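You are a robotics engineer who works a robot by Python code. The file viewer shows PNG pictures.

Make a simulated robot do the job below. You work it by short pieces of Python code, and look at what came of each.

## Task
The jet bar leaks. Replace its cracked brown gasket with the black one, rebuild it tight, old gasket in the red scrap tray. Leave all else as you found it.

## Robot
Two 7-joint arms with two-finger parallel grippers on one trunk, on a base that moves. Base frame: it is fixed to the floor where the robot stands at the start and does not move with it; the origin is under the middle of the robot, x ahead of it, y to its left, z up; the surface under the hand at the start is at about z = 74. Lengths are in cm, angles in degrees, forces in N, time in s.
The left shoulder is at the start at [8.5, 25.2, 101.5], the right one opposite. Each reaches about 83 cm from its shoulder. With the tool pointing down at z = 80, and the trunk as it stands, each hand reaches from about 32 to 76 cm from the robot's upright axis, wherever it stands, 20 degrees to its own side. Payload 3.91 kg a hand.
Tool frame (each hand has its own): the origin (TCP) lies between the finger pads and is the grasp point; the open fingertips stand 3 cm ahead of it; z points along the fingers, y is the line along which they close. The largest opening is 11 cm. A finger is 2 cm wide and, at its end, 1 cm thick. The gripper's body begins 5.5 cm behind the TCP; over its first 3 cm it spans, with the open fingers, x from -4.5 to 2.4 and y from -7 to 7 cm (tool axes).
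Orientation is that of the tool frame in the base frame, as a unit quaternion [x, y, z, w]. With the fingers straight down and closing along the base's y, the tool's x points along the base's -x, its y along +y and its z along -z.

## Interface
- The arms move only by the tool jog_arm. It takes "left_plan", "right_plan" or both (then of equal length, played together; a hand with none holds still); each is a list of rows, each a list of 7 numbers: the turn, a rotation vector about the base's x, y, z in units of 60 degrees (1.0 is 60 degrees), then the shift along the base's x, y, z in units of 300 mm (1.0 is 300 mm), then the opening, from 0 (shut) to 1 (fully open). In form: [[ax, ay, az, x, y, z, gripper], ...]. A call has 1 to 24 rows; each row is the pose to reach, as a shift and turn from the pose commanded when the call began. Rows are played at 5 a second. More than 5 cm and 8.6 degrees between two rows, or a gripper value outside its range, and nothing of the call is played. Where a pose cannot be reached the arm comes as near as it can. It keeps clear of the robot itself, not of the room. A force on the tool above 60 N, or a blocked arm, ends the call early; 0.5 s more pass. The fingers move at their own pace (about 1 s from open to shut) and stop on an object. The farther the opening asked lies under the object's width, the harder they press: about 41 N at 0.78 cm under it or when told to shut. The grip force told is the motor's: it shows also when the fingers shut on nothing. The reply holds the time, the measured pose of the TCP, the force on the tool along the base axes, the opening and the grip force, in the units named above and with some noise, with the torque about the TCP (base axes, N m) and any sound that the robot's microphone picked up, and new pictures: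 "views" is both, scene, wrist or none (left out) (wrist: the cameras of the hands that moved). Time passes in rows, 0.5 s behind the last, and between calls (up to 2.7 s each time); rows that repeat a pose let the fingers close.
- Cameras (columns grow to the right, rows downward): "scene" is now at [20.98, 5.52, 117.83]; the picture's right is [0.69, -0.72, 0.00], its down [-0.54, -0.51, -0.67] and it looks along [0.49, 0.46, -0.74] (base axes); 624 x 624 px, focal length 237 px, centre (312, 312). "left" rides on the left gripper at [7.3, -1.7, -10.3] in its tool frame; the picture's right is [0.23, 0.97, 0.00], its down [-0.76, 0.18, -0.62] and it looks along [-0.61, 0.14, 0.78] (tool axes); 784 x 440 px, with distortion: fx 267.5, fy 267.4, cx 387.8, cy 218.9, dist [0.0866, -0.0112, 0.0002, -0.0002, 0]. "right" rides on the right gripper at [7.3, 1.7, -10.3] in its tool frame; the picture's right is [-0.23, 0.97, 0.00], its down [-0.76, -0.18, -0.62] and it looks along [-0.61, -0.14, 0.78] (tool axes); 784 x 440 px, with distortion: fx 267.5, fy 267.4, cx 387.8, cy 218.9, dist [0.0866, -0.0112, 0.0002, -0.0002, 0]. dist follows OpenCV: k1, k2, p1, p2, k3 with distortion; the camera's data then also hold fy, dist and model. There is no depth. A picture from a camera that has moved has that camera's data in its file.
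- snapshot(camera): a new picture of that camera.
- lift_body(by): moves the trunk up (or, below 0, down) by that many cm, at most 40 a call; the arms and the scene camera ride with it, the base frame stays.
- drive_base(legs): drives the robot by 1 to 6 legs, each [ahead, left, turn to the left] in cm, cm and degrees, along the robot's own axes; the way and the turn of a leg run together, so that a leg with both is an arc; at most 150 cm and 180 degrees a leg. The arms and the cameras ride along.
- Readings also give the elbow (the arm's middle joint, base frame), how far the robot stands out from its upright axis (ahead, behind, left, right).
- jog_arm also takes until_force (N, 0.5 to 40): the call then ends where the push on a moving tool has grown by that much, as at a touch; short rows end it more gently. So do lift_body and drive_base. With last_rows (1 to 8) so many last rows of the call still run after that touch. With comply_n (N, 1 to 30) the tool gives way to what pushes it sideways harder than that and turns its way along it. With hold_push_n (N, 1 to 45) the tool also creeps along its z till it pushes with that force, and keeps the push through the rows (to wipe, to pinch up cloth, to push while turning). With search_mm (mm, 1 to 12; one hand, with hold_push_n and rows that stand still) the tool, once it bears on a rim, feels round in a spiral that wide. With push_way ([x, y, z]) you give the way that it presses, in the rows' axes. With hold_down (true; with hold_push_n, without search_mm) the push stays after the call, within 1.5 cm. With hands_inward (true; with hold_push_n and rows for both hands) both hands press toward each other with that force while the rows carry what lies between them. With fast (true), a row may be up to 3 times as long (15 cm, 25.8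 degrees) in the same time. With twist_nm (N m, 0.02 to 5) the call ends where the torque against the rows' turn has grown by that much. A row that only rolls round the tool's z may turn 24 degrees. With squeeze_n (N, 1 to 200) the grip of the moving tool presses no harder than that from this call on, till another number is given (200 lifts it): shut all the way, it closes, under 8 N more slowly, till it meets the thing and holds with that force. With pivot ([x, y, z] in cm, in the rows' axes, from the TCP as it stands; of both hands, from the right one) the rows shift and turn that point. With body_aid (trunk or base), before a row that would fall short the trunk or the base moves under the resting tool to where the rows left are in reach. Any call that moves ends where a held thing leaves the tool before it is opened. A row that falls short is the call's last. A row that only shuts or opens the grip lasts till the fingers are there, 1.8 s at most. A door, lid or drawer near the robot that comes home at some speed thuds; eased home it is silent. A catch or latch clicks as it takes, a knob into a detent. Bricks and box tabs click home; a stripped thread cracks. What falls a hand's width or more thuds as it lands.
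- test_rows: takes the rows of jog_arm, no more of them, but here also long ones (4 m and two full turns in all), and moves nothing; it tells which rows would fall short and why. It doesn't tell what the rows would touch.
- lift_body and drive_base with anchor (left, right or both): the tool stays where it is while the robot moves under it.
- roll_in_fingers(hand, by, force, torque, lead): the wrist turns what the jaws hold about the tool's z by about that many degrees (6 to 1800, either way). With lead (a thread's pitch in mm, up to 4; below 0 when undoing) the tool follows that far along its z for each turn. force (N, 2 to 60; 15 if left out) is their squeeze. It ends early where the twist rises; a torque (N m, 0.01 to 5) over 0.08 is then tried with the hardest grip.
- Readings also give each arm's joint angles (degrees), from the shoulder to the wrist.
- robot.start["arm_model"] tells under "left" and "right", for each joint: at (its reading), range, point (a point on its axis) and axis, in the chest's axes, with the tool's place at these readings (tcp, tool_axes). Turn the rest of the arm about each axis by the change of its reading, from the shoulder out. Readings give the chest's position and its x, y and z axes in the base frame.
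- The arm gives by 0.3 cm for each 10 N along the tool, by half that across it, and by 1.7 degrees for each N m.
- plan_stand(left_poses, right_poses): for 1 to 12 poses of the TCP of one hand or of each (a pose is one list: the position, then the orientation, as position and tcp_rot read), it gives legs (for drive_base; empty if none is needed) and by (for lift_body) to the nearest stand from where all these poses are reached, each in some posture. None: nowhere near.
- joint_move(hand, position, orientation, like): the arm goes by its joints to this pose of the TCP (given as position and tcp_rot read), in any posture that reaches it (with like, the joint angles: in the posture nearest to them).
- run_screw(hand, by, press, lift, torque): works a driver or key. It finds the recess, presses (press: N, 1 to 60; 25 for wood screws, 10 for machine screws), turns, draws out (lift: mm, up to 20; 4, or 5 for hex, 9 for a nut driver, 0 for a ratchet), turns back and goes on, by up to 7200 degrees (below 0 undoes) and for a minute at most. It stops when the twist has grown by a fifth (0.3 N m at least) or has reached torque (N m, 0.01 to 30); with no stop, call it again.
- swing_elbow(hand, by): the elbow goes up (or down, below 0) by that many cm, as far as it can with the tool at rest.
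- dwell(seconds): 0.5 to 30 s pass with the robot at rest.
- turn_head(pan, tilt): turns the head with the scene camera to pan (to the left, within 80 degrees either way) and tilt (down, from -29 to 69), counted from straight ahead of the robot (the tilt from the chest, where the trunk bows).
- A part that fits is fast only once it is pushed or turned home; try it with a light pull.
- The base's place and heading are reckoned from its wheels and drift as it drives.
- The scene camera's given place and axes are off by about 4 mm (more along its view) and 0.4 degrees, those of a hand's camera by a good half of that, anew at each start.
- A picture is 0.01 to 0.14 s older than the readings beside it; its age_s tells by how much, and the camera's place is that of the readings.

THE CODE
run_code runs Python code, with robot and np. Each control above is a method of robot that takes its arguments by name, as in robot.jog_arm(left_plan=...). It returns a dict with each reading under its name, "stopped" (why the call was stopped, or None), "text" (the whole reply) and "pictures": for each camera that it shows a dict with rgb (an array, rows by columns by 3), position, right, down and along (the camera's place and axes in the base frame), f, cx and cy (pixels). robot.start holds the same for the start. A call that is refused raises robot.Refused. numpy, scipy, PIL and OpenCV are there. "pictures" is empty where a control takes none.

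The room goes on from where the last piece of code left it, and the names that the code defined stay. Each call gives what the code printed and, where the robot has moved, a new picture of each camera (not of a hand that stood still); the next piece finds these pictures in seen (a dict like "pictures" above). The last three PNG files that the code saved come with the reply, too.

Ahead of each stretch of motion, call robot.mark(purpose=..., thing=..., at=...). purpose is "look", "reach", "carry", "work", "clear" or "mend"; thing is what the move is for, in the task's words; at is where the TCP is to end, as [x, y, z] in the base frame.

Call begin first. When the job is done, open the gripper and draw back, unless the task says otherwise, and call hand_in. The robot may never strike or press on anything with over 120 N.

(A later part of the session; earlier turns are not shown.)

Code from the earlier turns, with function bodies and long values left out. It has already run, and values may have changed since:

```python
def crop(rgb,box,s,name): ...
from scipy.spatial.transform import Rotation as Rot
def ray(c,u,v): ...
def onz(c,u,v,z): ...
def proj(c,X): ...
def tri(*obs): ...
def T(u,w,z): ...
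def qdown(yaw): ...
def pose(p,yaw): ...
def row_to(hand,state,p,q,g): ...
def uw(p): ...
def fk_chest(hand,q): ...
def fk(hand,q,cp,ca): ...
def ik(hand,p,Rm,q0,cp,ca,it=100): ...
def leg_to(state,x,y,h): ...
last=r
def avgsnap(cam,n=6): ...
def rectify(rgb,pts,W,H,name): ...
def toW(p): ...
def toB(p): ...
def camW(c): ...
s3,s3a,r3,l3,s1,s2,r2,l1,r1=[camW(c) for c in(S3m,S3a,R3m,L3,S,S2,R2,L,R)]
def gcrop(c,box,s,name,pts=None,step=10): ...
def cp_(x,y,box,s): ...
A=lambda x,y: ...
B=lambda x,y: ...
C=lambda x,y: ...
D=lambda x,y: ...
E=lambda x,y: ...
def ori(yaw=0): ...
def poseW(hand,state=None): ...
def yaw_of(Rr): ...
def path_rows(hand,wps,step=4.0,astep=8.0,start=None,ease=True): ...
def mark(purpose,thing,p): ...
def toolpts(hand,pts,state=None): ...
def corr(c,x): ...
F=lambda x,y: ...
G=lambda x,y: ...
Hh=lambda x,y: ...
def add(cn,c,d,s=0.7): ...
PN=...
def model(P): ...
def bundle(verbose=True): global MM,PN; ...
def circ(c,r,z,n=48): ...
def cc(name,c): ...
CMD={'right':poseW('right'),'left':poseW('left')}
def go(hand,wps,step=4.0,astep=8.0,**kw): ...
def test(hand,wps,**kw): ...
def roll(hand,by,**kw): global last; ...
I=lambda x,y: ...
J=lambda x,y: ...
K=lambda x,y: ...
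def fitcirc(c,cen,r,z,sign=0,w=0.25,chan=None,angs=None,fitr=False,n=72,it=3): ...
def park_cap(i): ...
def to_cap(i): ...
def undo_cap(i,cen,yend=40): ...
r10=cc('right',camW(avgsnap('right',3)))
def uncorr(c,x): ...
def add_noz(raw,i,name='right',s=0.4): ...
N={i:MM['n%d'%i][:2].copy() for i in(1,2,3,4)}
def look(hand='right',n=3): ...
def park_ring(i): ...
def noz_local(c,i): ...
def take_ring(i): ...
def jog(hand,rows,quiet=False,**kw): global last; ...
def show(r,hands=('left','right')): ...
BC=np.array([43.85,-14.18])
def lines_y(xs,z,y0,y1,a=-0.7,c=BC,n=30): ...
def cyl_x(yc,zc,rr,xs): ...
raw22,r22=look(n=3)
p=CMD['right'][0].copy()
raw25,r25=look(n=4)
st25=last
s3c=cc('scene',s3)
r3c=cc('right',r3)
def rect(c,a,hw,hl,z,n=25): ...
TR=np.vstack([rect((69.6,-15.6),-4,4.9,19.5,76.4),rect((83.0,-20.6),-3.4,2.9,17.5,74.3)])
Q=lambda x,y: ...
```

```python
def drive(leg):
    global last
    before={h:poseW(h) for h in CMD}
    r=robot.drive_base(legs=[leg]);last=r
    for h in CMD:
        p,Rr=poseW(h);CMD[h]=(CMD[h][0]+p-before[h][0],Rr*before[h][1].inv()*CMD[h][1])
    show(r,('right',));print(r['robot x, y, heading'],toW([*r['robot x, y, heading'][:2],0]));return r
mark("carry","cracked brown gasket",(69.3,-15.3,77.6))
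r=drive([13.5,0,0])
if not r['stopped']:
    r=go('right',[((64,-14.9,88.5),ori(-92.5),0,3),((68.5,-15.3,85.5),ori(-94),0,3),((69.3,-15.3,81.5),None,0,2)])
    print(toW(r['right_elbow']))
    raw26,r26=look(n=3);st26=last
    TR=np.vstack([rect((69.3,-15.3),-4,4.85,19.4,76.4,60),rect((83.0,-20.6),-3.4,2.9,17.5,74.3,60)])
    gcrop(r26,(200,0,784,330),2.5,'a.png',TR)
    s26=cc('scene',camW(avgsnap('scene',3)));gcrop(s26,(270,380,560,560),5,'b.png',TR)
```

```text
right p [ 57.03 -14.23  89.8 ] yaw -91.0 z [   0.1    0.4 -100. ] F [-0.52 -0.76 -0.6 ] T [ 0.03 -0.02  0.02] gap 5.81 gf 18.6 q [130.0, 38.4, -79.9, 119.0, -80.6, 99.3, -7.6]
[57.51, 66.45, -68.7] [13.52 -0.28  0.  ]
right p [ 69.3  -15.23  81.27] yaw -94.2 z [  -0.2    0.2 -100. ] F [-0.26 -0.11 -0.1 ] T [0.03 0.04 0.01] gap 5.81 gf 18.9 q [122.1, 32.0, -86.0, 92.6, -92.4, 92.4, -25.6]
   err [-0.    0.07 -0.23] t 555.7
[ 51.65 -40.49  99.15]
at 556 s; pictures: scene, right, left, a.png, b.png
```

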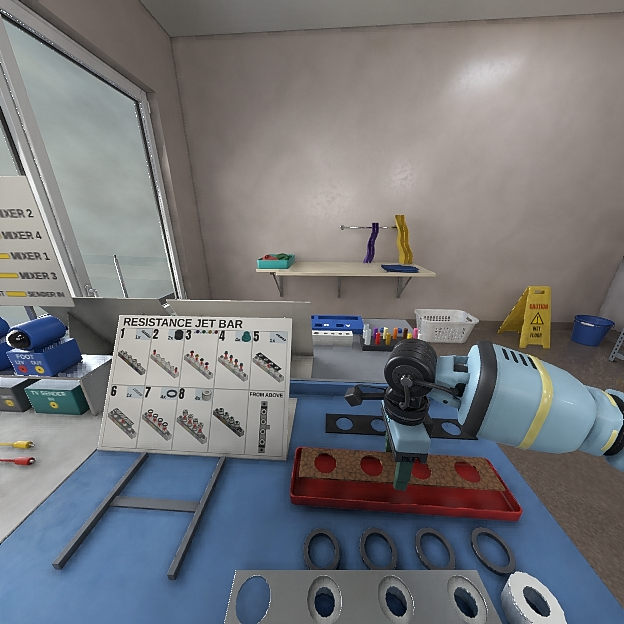

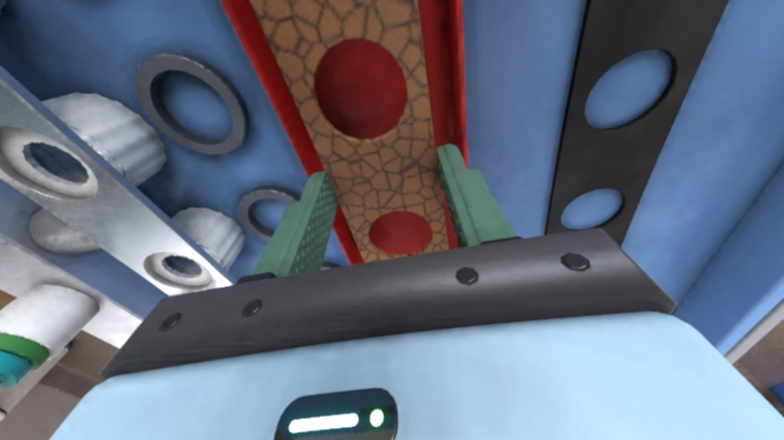

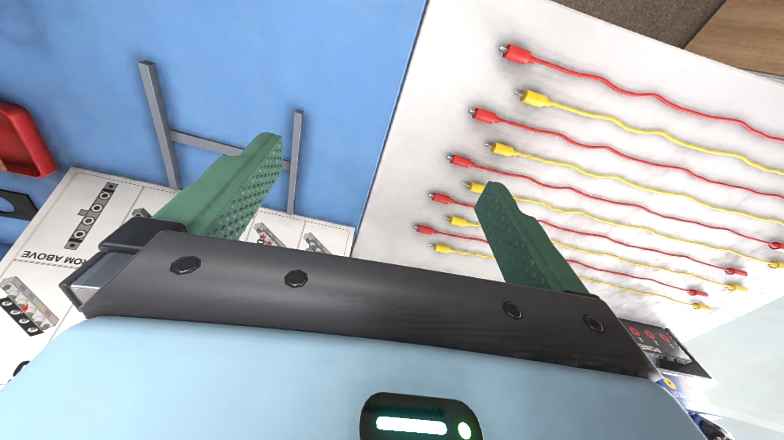

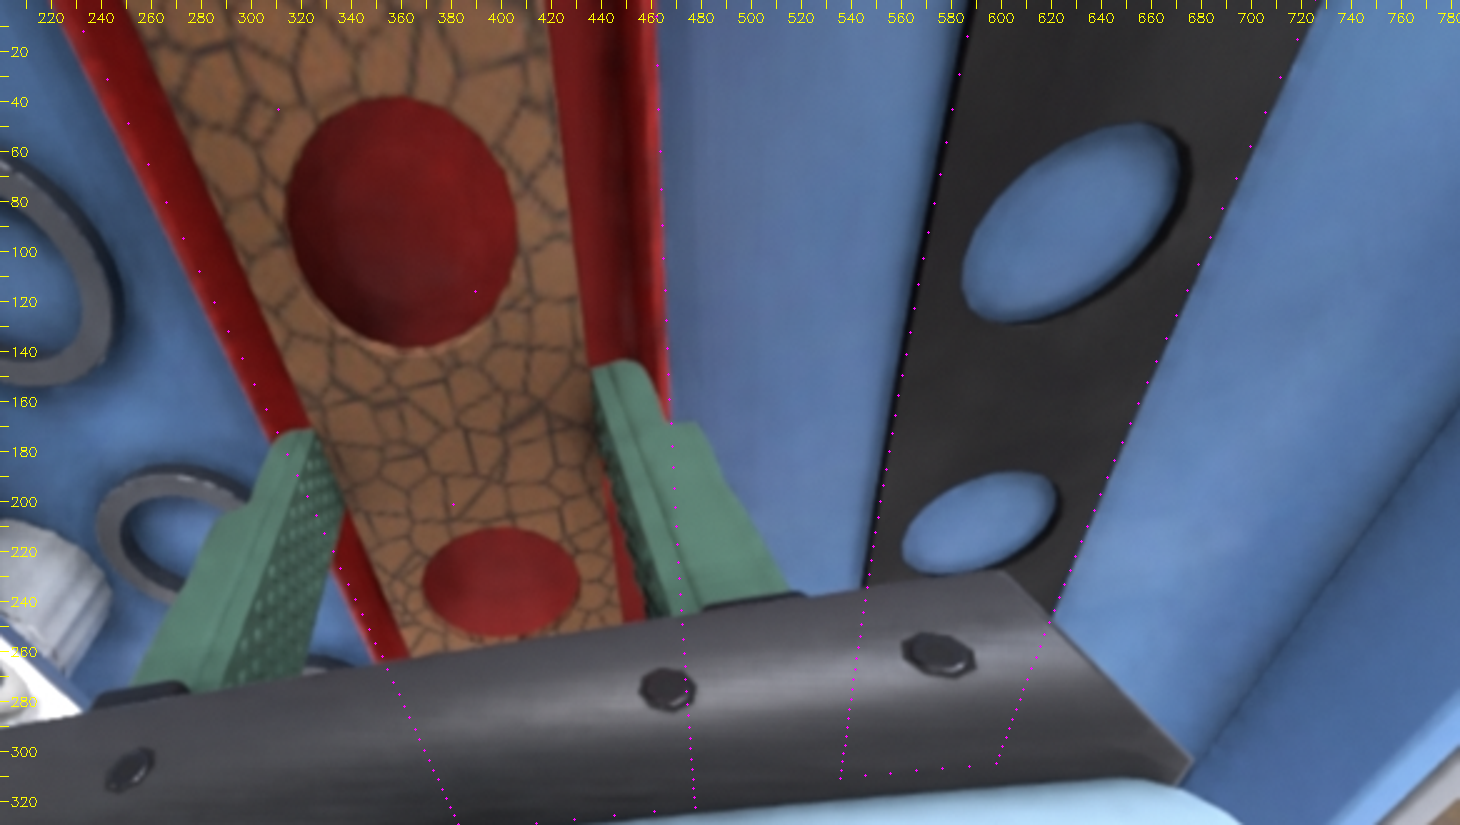

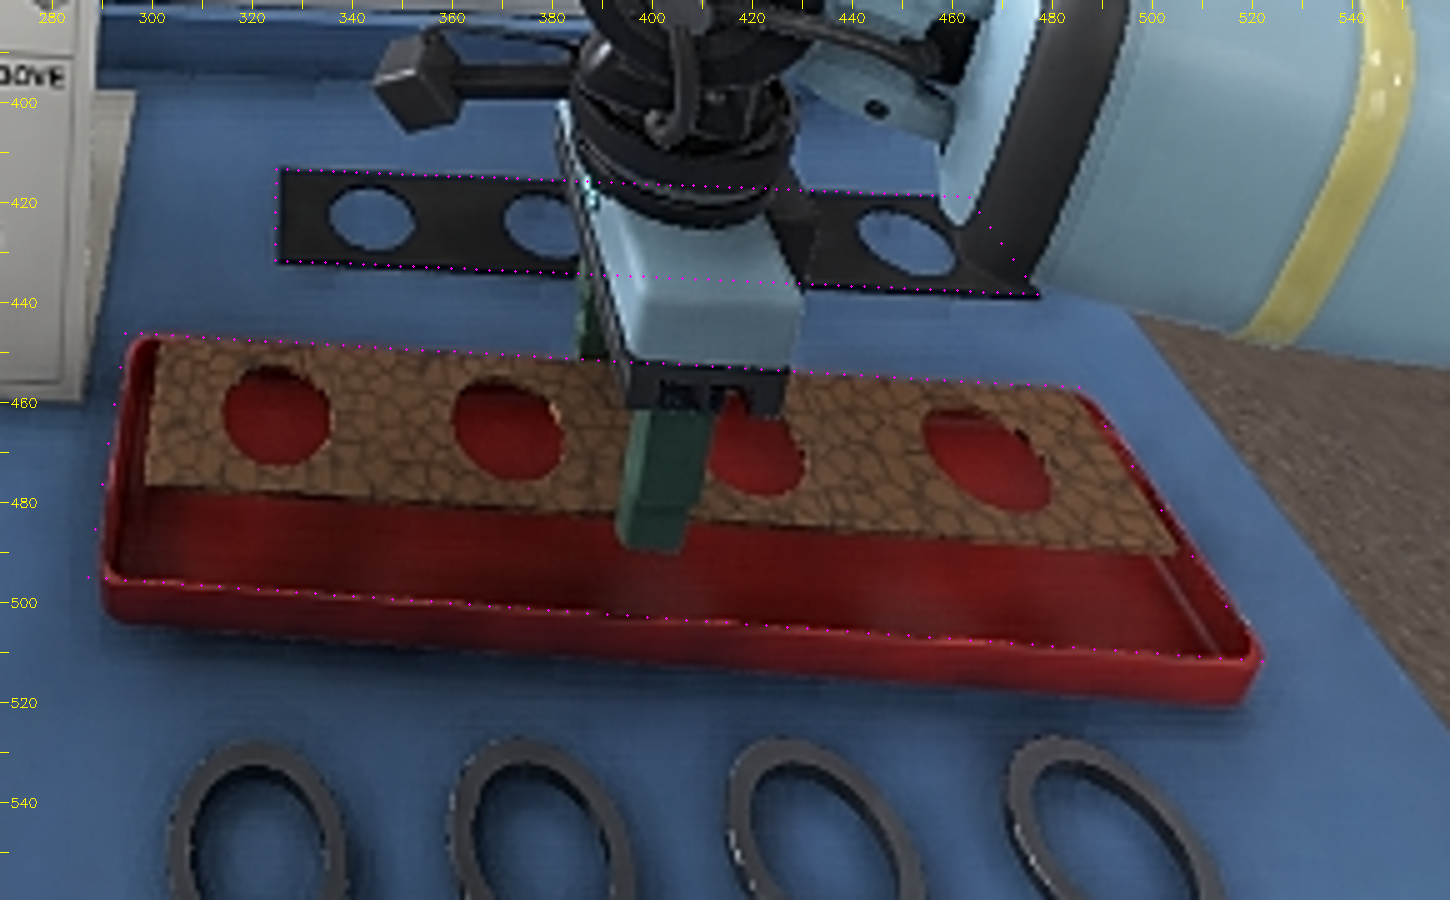

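```python
r=go('right',[((69.25,-15.4,79),None,0,0.5),((69.25,-15.4,77.65),None,0,0.3)],until_force=3)
p=CMD['right'][0];GC=np.array([83.05,-20.6])
mark("reach","black gasket",(*GC,77.1))
wp=[(p,None,6.3),(p,None,6.3),(p,None,6.3),(p+[0,0,1.5],None,6.3),(p+[0,0,3.5],None,6.5),((73,-16.8,83.2),None,7),((80.5,-19.7,83),ori(-93.4),7.2),((*GC,80.8),None,7.2,2),((*GC,78.3),None,7.2,1.3)]
test('right',wp)
if poseW('right')[0][2]<78.2:
    r=go('right',wp);print(toW(r['right_elbow']))
    raw27,r27=look(n=4);st27=last
    gcrop(r27,(200,0,584,290),3.5,'a.png',TR)
```

```text
right p [ 69.25 -15.37  77.43] yaw -94.2 z [  -0.2    0.2 -100. ] F [ 0.3  -0.33 -0.9 ] T [ 0.   -0.02  0.  ] gap 5.81 gf 18.2 q [118.6, 32.0, -87.6, 92.4, -95.6, 89.1, -25.7]
   err [ 0.    0.03 -0.22] t 558.4
14 every row is in reach
right p [ 83.12 -20.45  78.17] yaw -93.7 z [  -0.3   -0.5 -100. ] F [ 0.02  0.32 -0.3 ] T [-0.02  0.02  0.  ] gap 7.23 gf 0.1 q [120.6, 16.7, -86.0, 44.5, -95.1, 88.8, -58.8]
   err [ 0.07  0.15 -0.13] t 561.7
[ 54.37 -32.09  98.36]
at 562 s; pictures: scene, right, a.png
```

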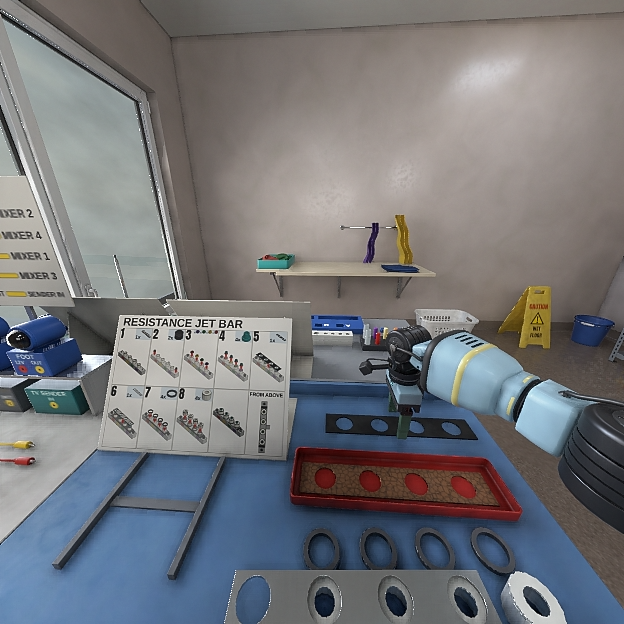

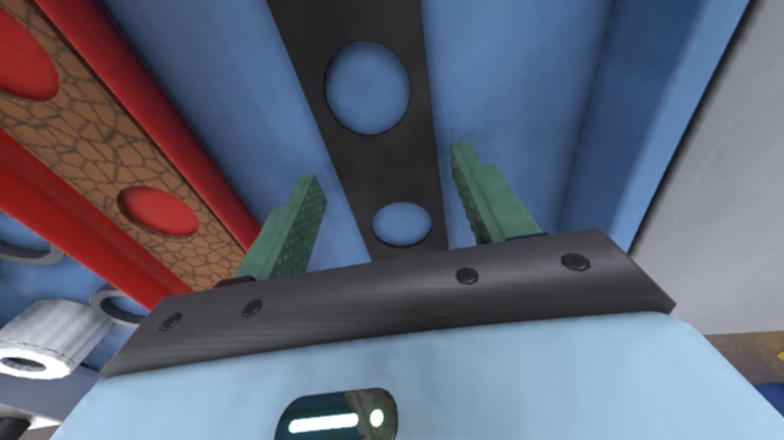

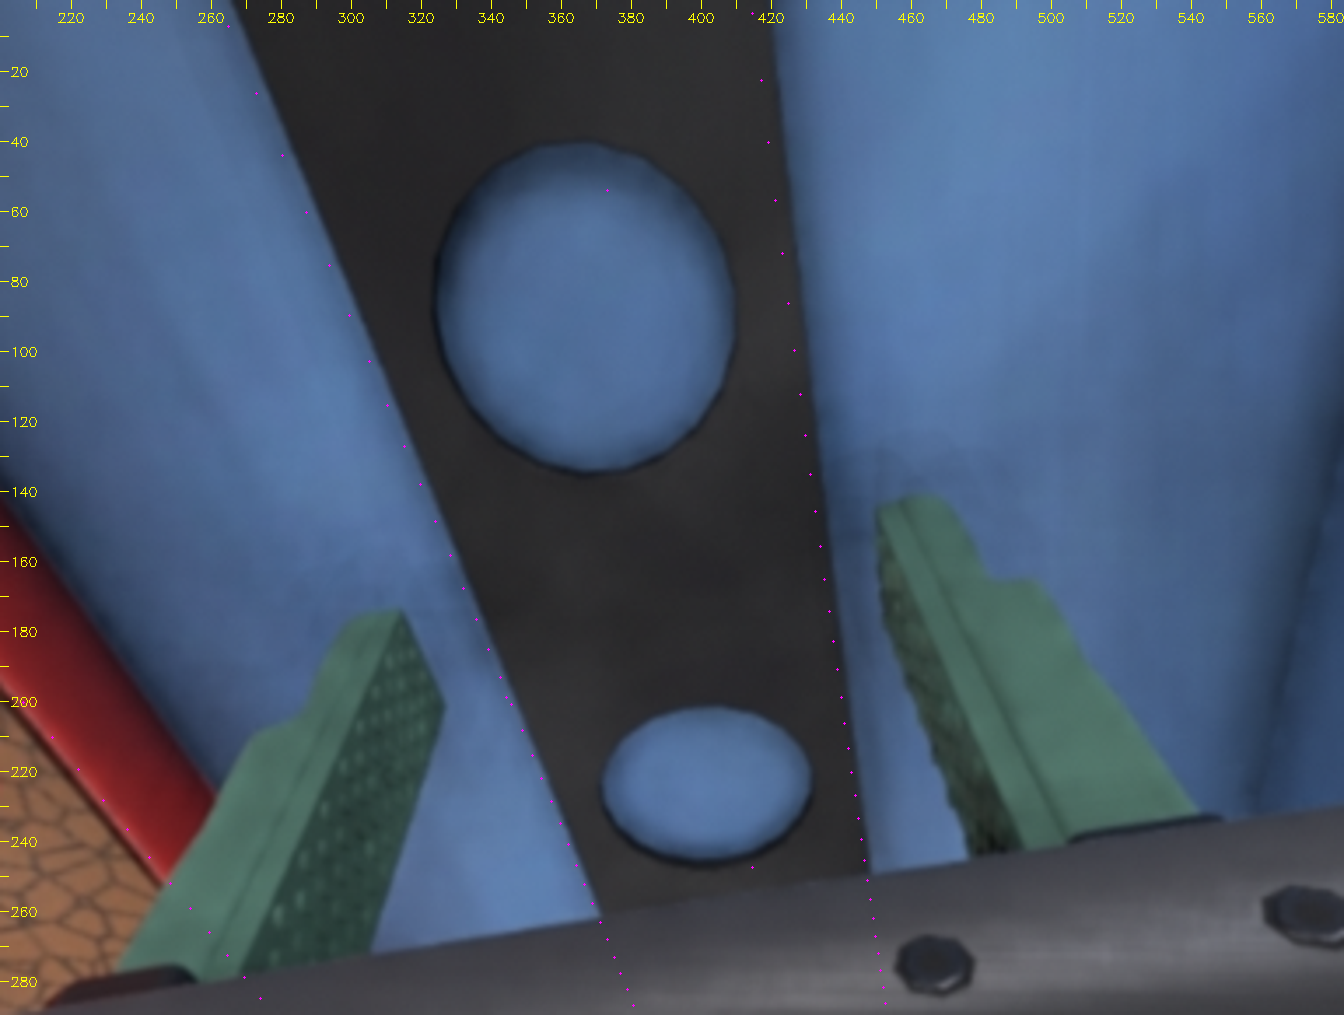

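```python
ey=np.array([np.sin(np.radians(3.5)),np.cos(np.radians(3.5))])
h3=fitcirc(r27,GC+ey*4.29+[.1,0],2.1,74.3,-1,w=0.35,fitr=True);h2=fitcirc(r27,GC-ey*4.29+[.1,0],2.1,74.3,-1,w=0.35,fitr=True)
print(h3,h2);gc=(h3[0]+h2[0])/2;d=h3[0]-h2[0];ga=-np.degrees(np.arctan2(d[0],d[1]));print(gc,ga,np.linalg.norm(d))
if np.linalg.norm(gc-GC)<0.5:
    pm,Rm=poseW('right');p=CMD['right'][0].copy();p[:2]+=0.8*(gc-pm[:2])
    r=go('right',[((*p[:2],76.4),ori(-90+ga+0.2),6.8,0.15)],until_force=2.5)
```

```text
(array([ 83.44, -16.38]), 1.98, 0.001, 72) (array([ 82.88, -24.79]), 1.922, 0.032, 72)
[ 83.16 -20.59] -3.8026971350424708 8.425929465322277
STOPPED stopped in row 10 (right hand): the force on the tool changed by as much as was asked; the commanded pose now lies on the row's line, as far along as the tool got
right p [ 82.99 -20.61  77.06] yaw -93.7 z [   0.    0. -100.] F [ 1.23 -0.16 -0.2 ] T [-0.    0.02 -0.01] gap 6.92 gf 0.1 q [119.6, 16.6, -86.2, 44.3, -95.4, 87.5, -58.9]
   err [-0.08  0.06 -0.  ] t 564.2
at 564 s; pictures: scene, right
```

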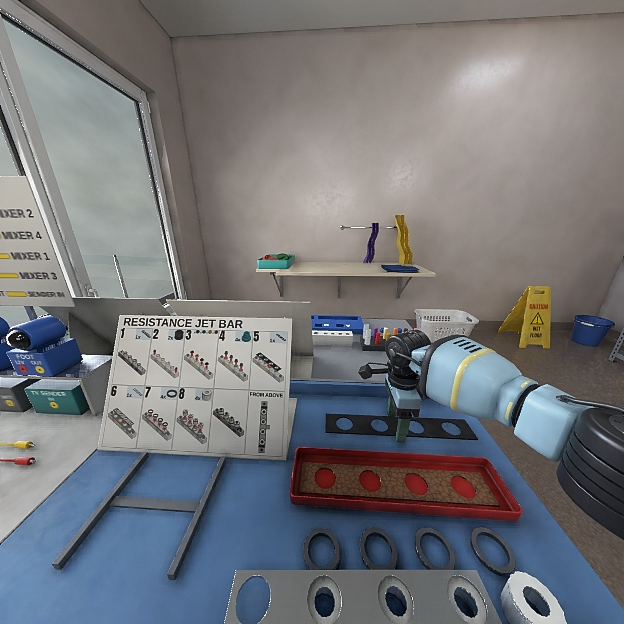

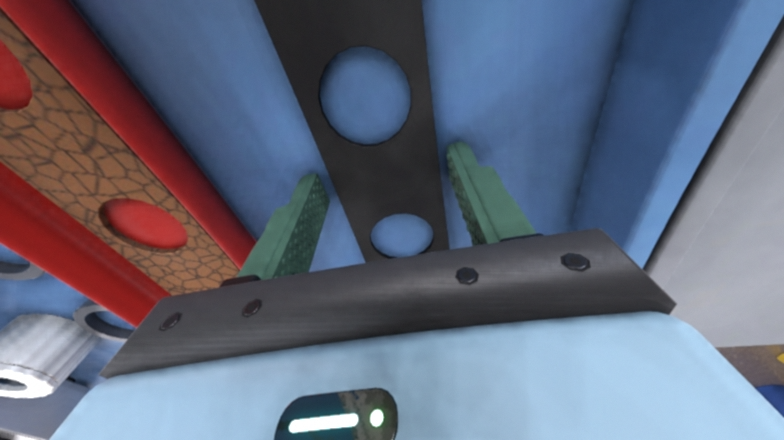

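```python
p=CMD['right'][0].copy()+[0.08,0,0.0]
r=go('right',[(p,None,6.2),(p,None,0),(p,None,0),(p,None,0)],squeeze_n=25)
raw28,r28=look(n=3);st28=last
mark("carry","black gasket",(*BC,81.7))
if 5.6<r['right_finger_gap']<6.0:
    r=go('right',[(p+[0,0,1],None,0,0.5),(p+[-0.5,0.1,4.5],None,0,1.8),((78,-19.3,86),ori(-93),0,3),((70,-17,90),ori(-91.7),0,3),((63,-15,90.7),ori(-90.8),0,3),((57.4,-14.2,90.7),ori(-90.7),0,2.5)])
    raw29,r29=look(n=3);st29=last
```

```text
right p [ 83.04 -20.55  77.04] yaw -93.7 z [   0.    0. -100.] F [-0.61  0.35  0.2 ] T [-0.01 -0.04 -0.01] gap 5.8 gf 22.3 q [119.6, 16.4, -86.2, 44.0, -95.4, 87.5, -59.1]
  > right_mean force: [0.29, -0.21, 0.07]
   err [-0.12  0.12 -0.02] t 565.5
right p [ 57.36 -14.09  90.69] yaw -91.3 z [  -0.2    0.  -100. ] F [-0.24  0.74 -0.6 ] T [0.01 0.02 0.02] gap 5.8 gf 22.4 q [128.6, 37.7, -77.7, 117.9, -80.7, 101.3, -7.5]
   err [-0.04  0.11 -0.01] t 569.3
at 569 s; pictures: scene, right
```

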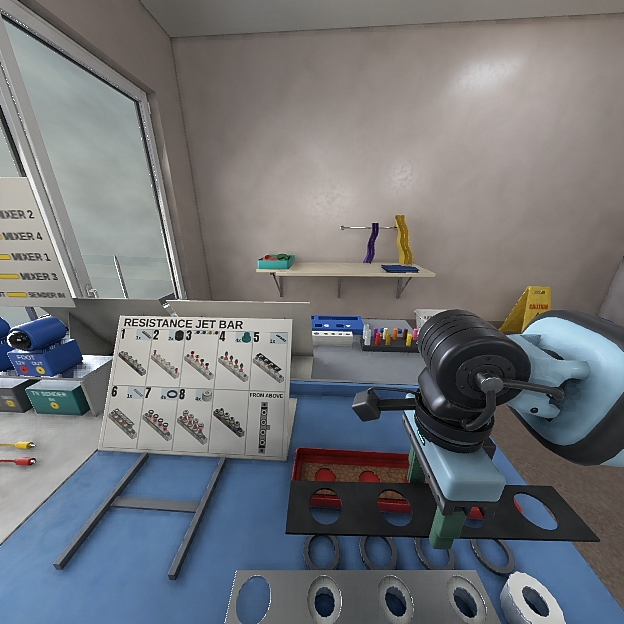

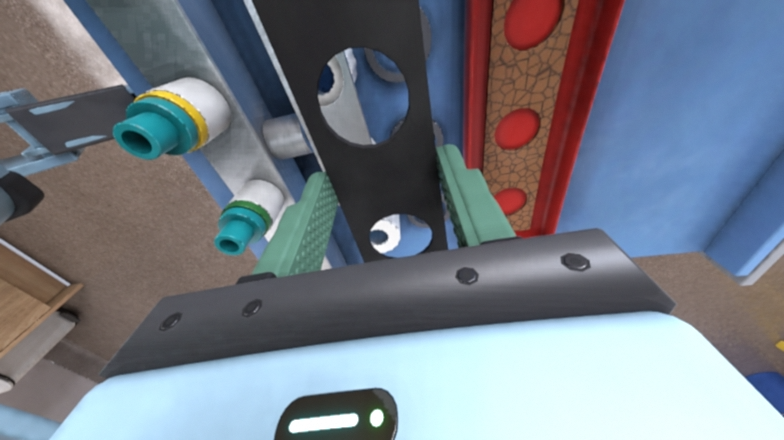

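```python
sg=avgsnap('scene',6);gcrop(sg,(95,310,300,465),7,'a.png',step=1000)
r=drive([-13.5,0.25,0.3])
raw30,r30=look(n=4);st30=last
s30=cc('scene',camW(avgsnap('scene',4)))
gcrop(r30,(280,0,520,270),4,'b.png',np.vstack([circ(N[i],0.68,PN['zn']) for i in N]))
gcrop(s30,(240,470,624,615),4,'c.png',np.vstack([circ(N[i],0.68,PN['zn'],16) for i in N]+[MM[k] for k in MM if k[0]=='b']))
```

```text
right p [ 44.22 -13.8   90.63] yaw -91.3 z [  -0.2    0.  -100. ] F [0.15 0.37 0.1 ] T [ 0.01 -0.01  0.02] gap 5.8 gf 22.2 q [128.5, 37.7, -77.7, 117.8, -80.7, 101.3, -7.6]
[52.82, 79.22, -68.9] [-0.08  0.06  0.  ]
at 571 s; pictures: scene, right, left, a.png, b.png, c.png
```

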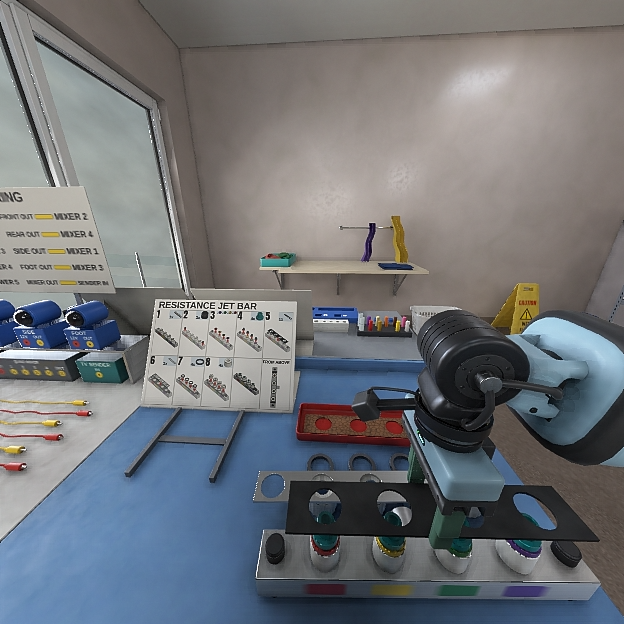

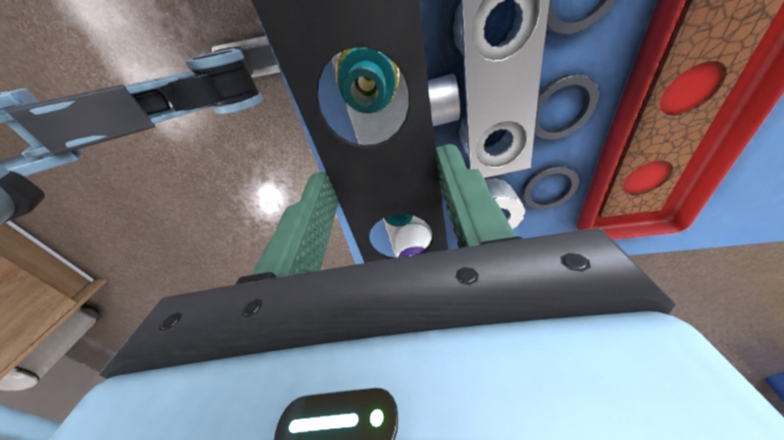

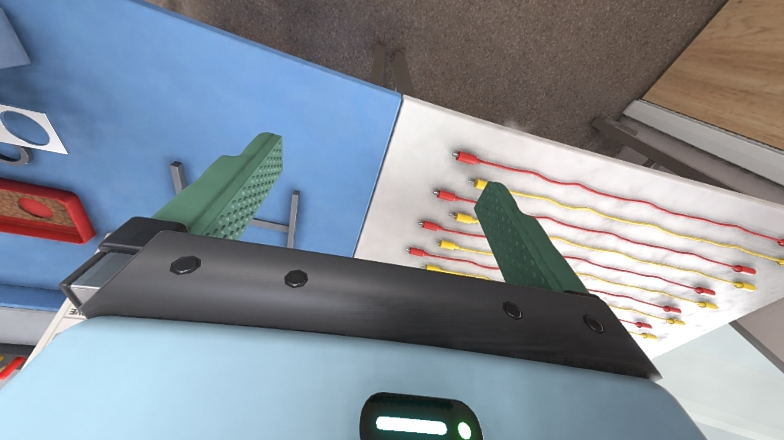

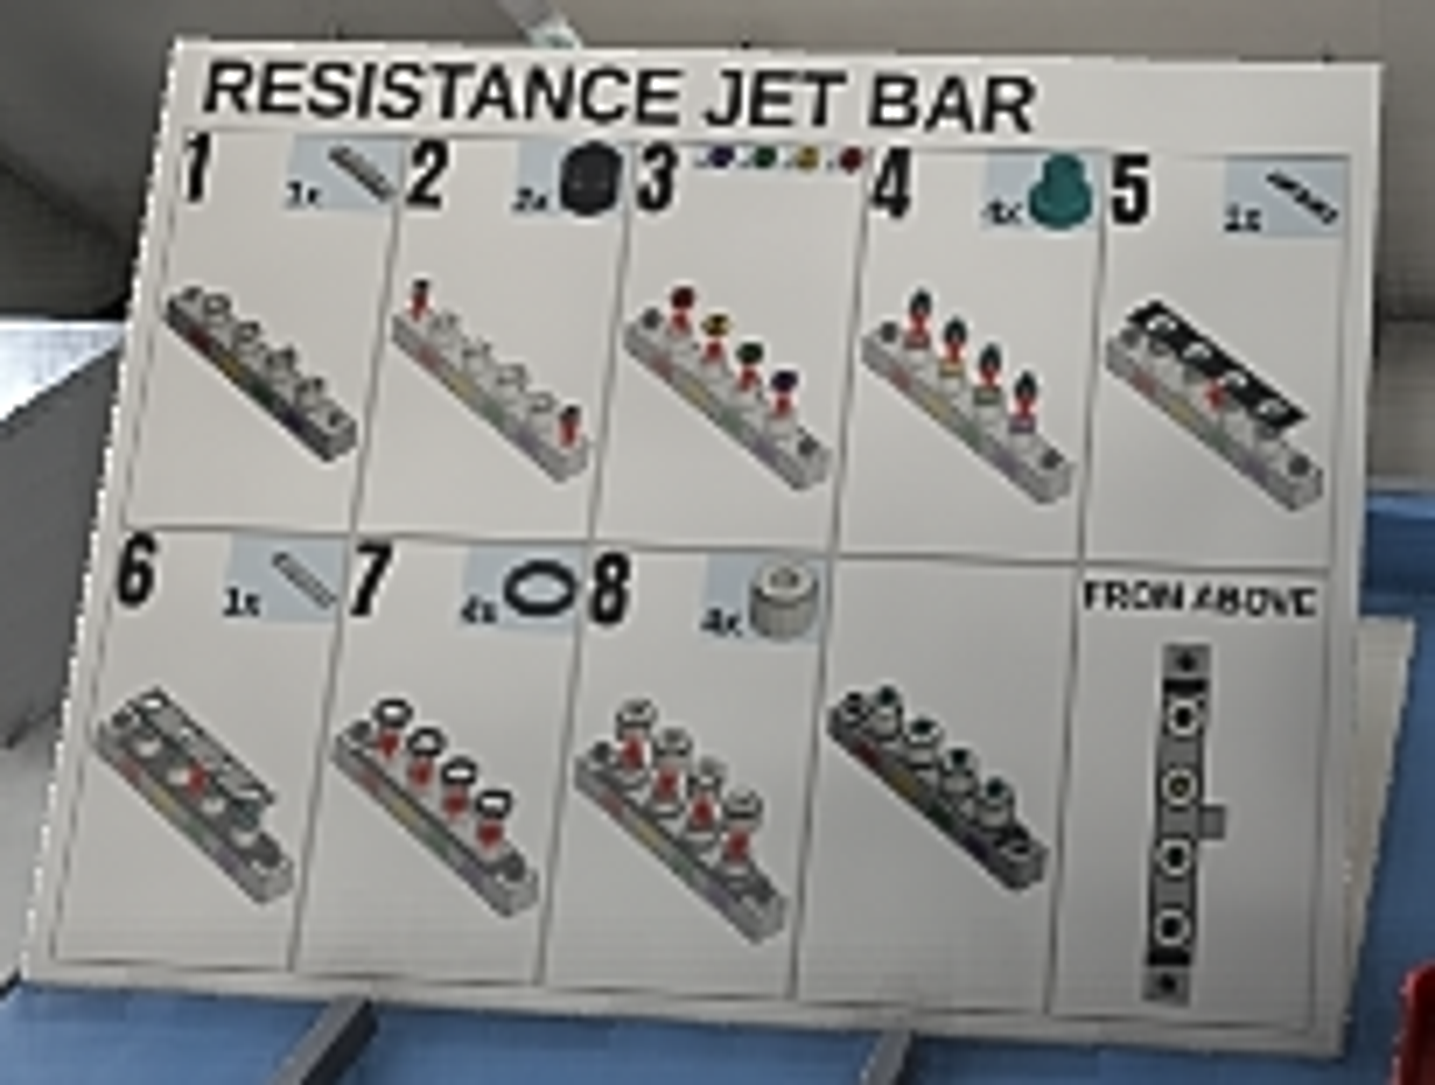

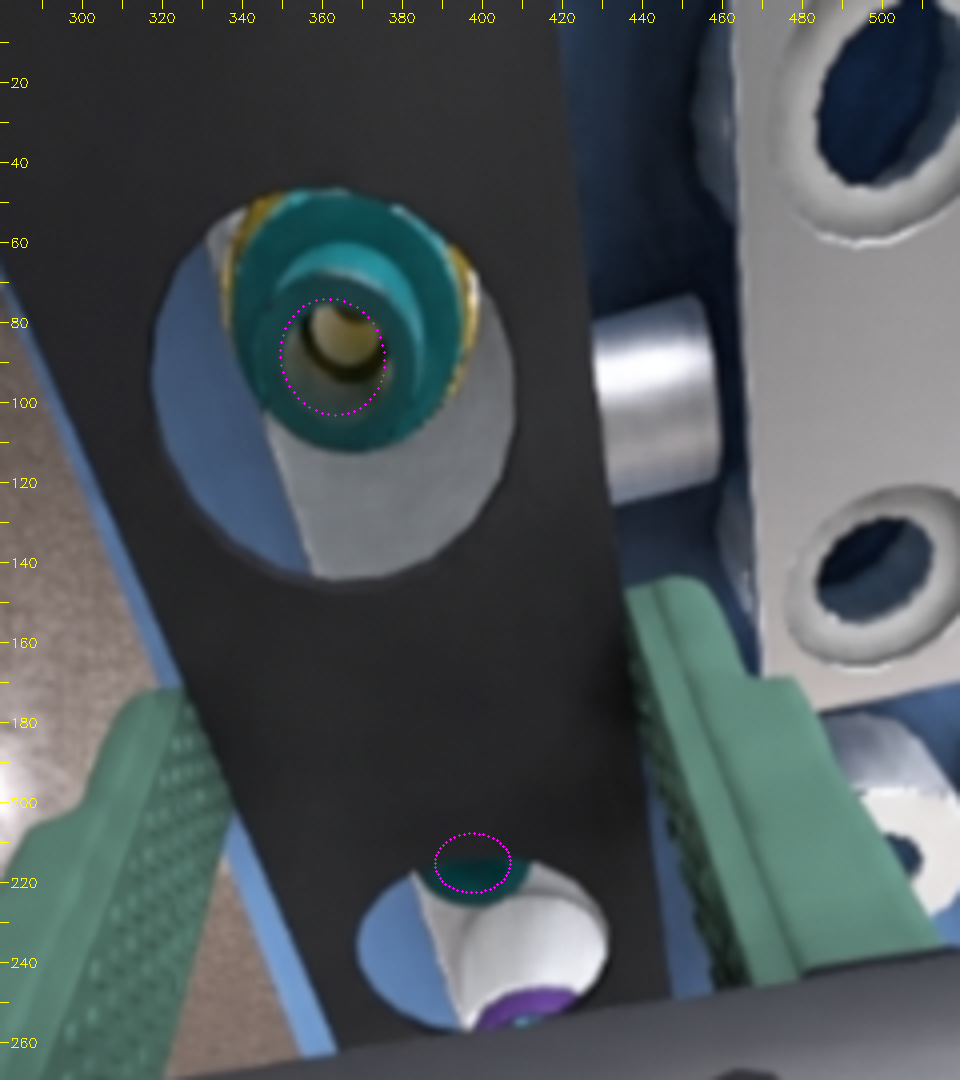

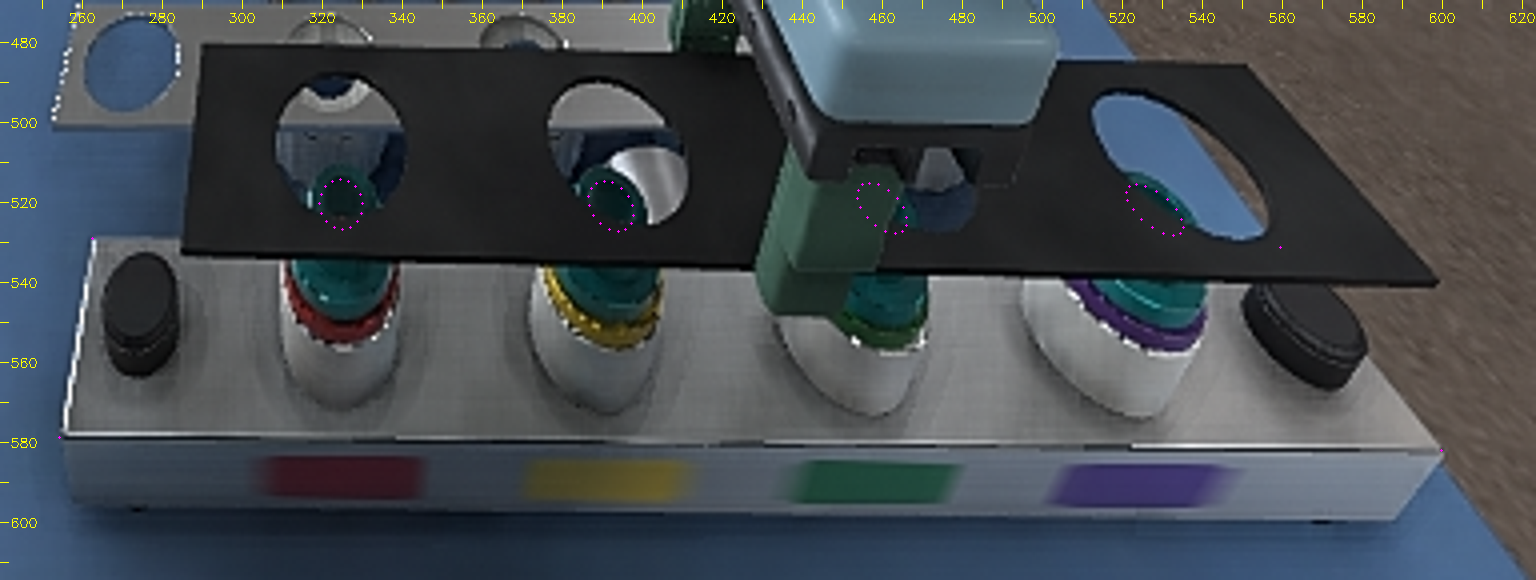

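```python
def holes(c,hand_p,yaw,zoff=-2.67,r0=2.05,idx=(3,2),sign=0,w=0.4,chan=None):
    a=np.radians(yaw+90);ey=np.array([-np.sin(a),np.cos(a)]);o={}
    for i in idx:
        o[i]=fitcirc(c,hand_p[:2]+ey*(i-2.5)*8.585,r0,hand_p[2]+zoff,sign,w=w,fitr=True,chan=chan)
    return o
pm,Rm=poseW('right')
hs=holes(r30,pm,yaw_of(Rm),sign=-1);print(hs)
hsS=holes(s30,pm,yaw_of(Rm),idx=(4,3,1),sign=-1);print(hsS)
print('nozzle',noz_local(r30,3),N)
p28,R28=poseW('right',st28);print(holes(r28,p28,yaw_of(R28),sign=-1),p28)
p25,R25=poseW('right',st25);print('old',holes(r25,p25,yaw_of(R25),zoff=-2.6,chan=(1,0,-1),sign=1),p25,noz_local(r25,3))
gcrop(r30,(280,0,520,270),4,'b.png',np.vstack([circ(hs[i][0],hs[i][1],pm[2]-2.67) for i in hs]))
```

```text
{3: (array([44.12, -9.83]), 2.003, 0.003, 70), 2: (array([ 43.93, -18.27]), 1.954, 0.033, 65)}
{4: (array([44.13, -1.25]), 2.023, 0.022, 60), 3: (array([43.97, -9.77]), 1.981, 0.04, 69), 1: (array([ 43.54, -26.78]), 1.947, 0.038, 64)}
nozzle (array([44.21, -9.55]), 0.68, 0.036, 53) {1: array([ 43.69, -27.05]), 2: array([ 43.78, -18.46]), 3: array([43.87, -9.88]), 4: array([43.96, -1.29])}
{3: (array([ 83.46, -16.58]), 1.965, 0.001, 72), 2: (array([ 82.9 , -24.95]), 1.913, 0.039, 72)} [ 83.04 -20.55  77.04]
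old {3: (array([43.89, -9.69]), 1.994, 0.019, 70), 2: (array([ 43.79, -18.05]), 1.931, 0.056, 72)} [ 43.81 -14.06  89.76] (array([43.89, -9.78]), 0.68, 0.024, 39)
at 571 s; pictures: b.png
```

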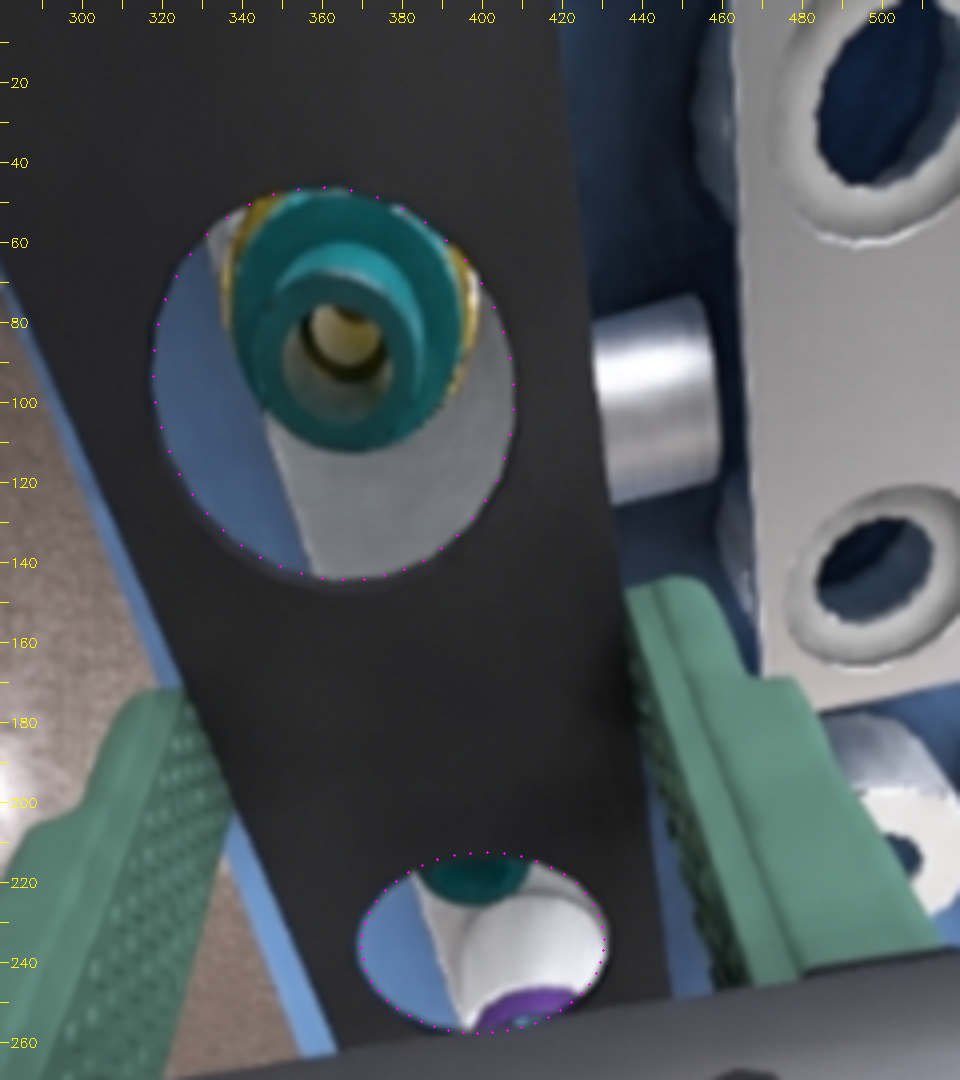

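```python
OFFC=None
def rel(hand,d,dyaw=0):
    p,Rr=CMD[hand];return p+np.array(d,float),Rot.from_euler('z',dyaw,degrees=True)*Rr
p,Rr=rel('right',(-0.15,-0.12,0),0.65)
r=go('right',[((p[0],p[1],89.2),Rr,0,0.7),((p[0],p[1],86.8),None,0,0.6)],until_force=3)
raw31,r31=look(n=4);st31=last
s31=cc('scene',camW(avgsnap('scene',5)))
pm,Rm=poseW('right')
pts=np.vstack([circ(N[i],0.68,PN['zn'],24) for i in N]+[circ(N[i],1.65,83.35) for i in N]+[circ(N[i],2.02,pm[2]-2.67) for i in N])
gcrop(r31,(290,20,460,270),5,'b.png',pts)
gcrop(s31,(270,490,600,600),4.7,'c.png',pts)
```

```text
right p [ 43.8  -13.97  86.78] yaw -90.7 z [  -0.4    0.1 -100. ] F [-0.17  0.39 -1.  ] T [ 0.   -0.05  0.02] gap 5.8 gf 22.1 q [124.4, 38.8, -79.9, 119.9, -85.6, 98.5, -8.1]
   err [-0.3   0.06 -0.02] t 572.9
at 573 s; pictures: scene, right, b.png, c.png
```

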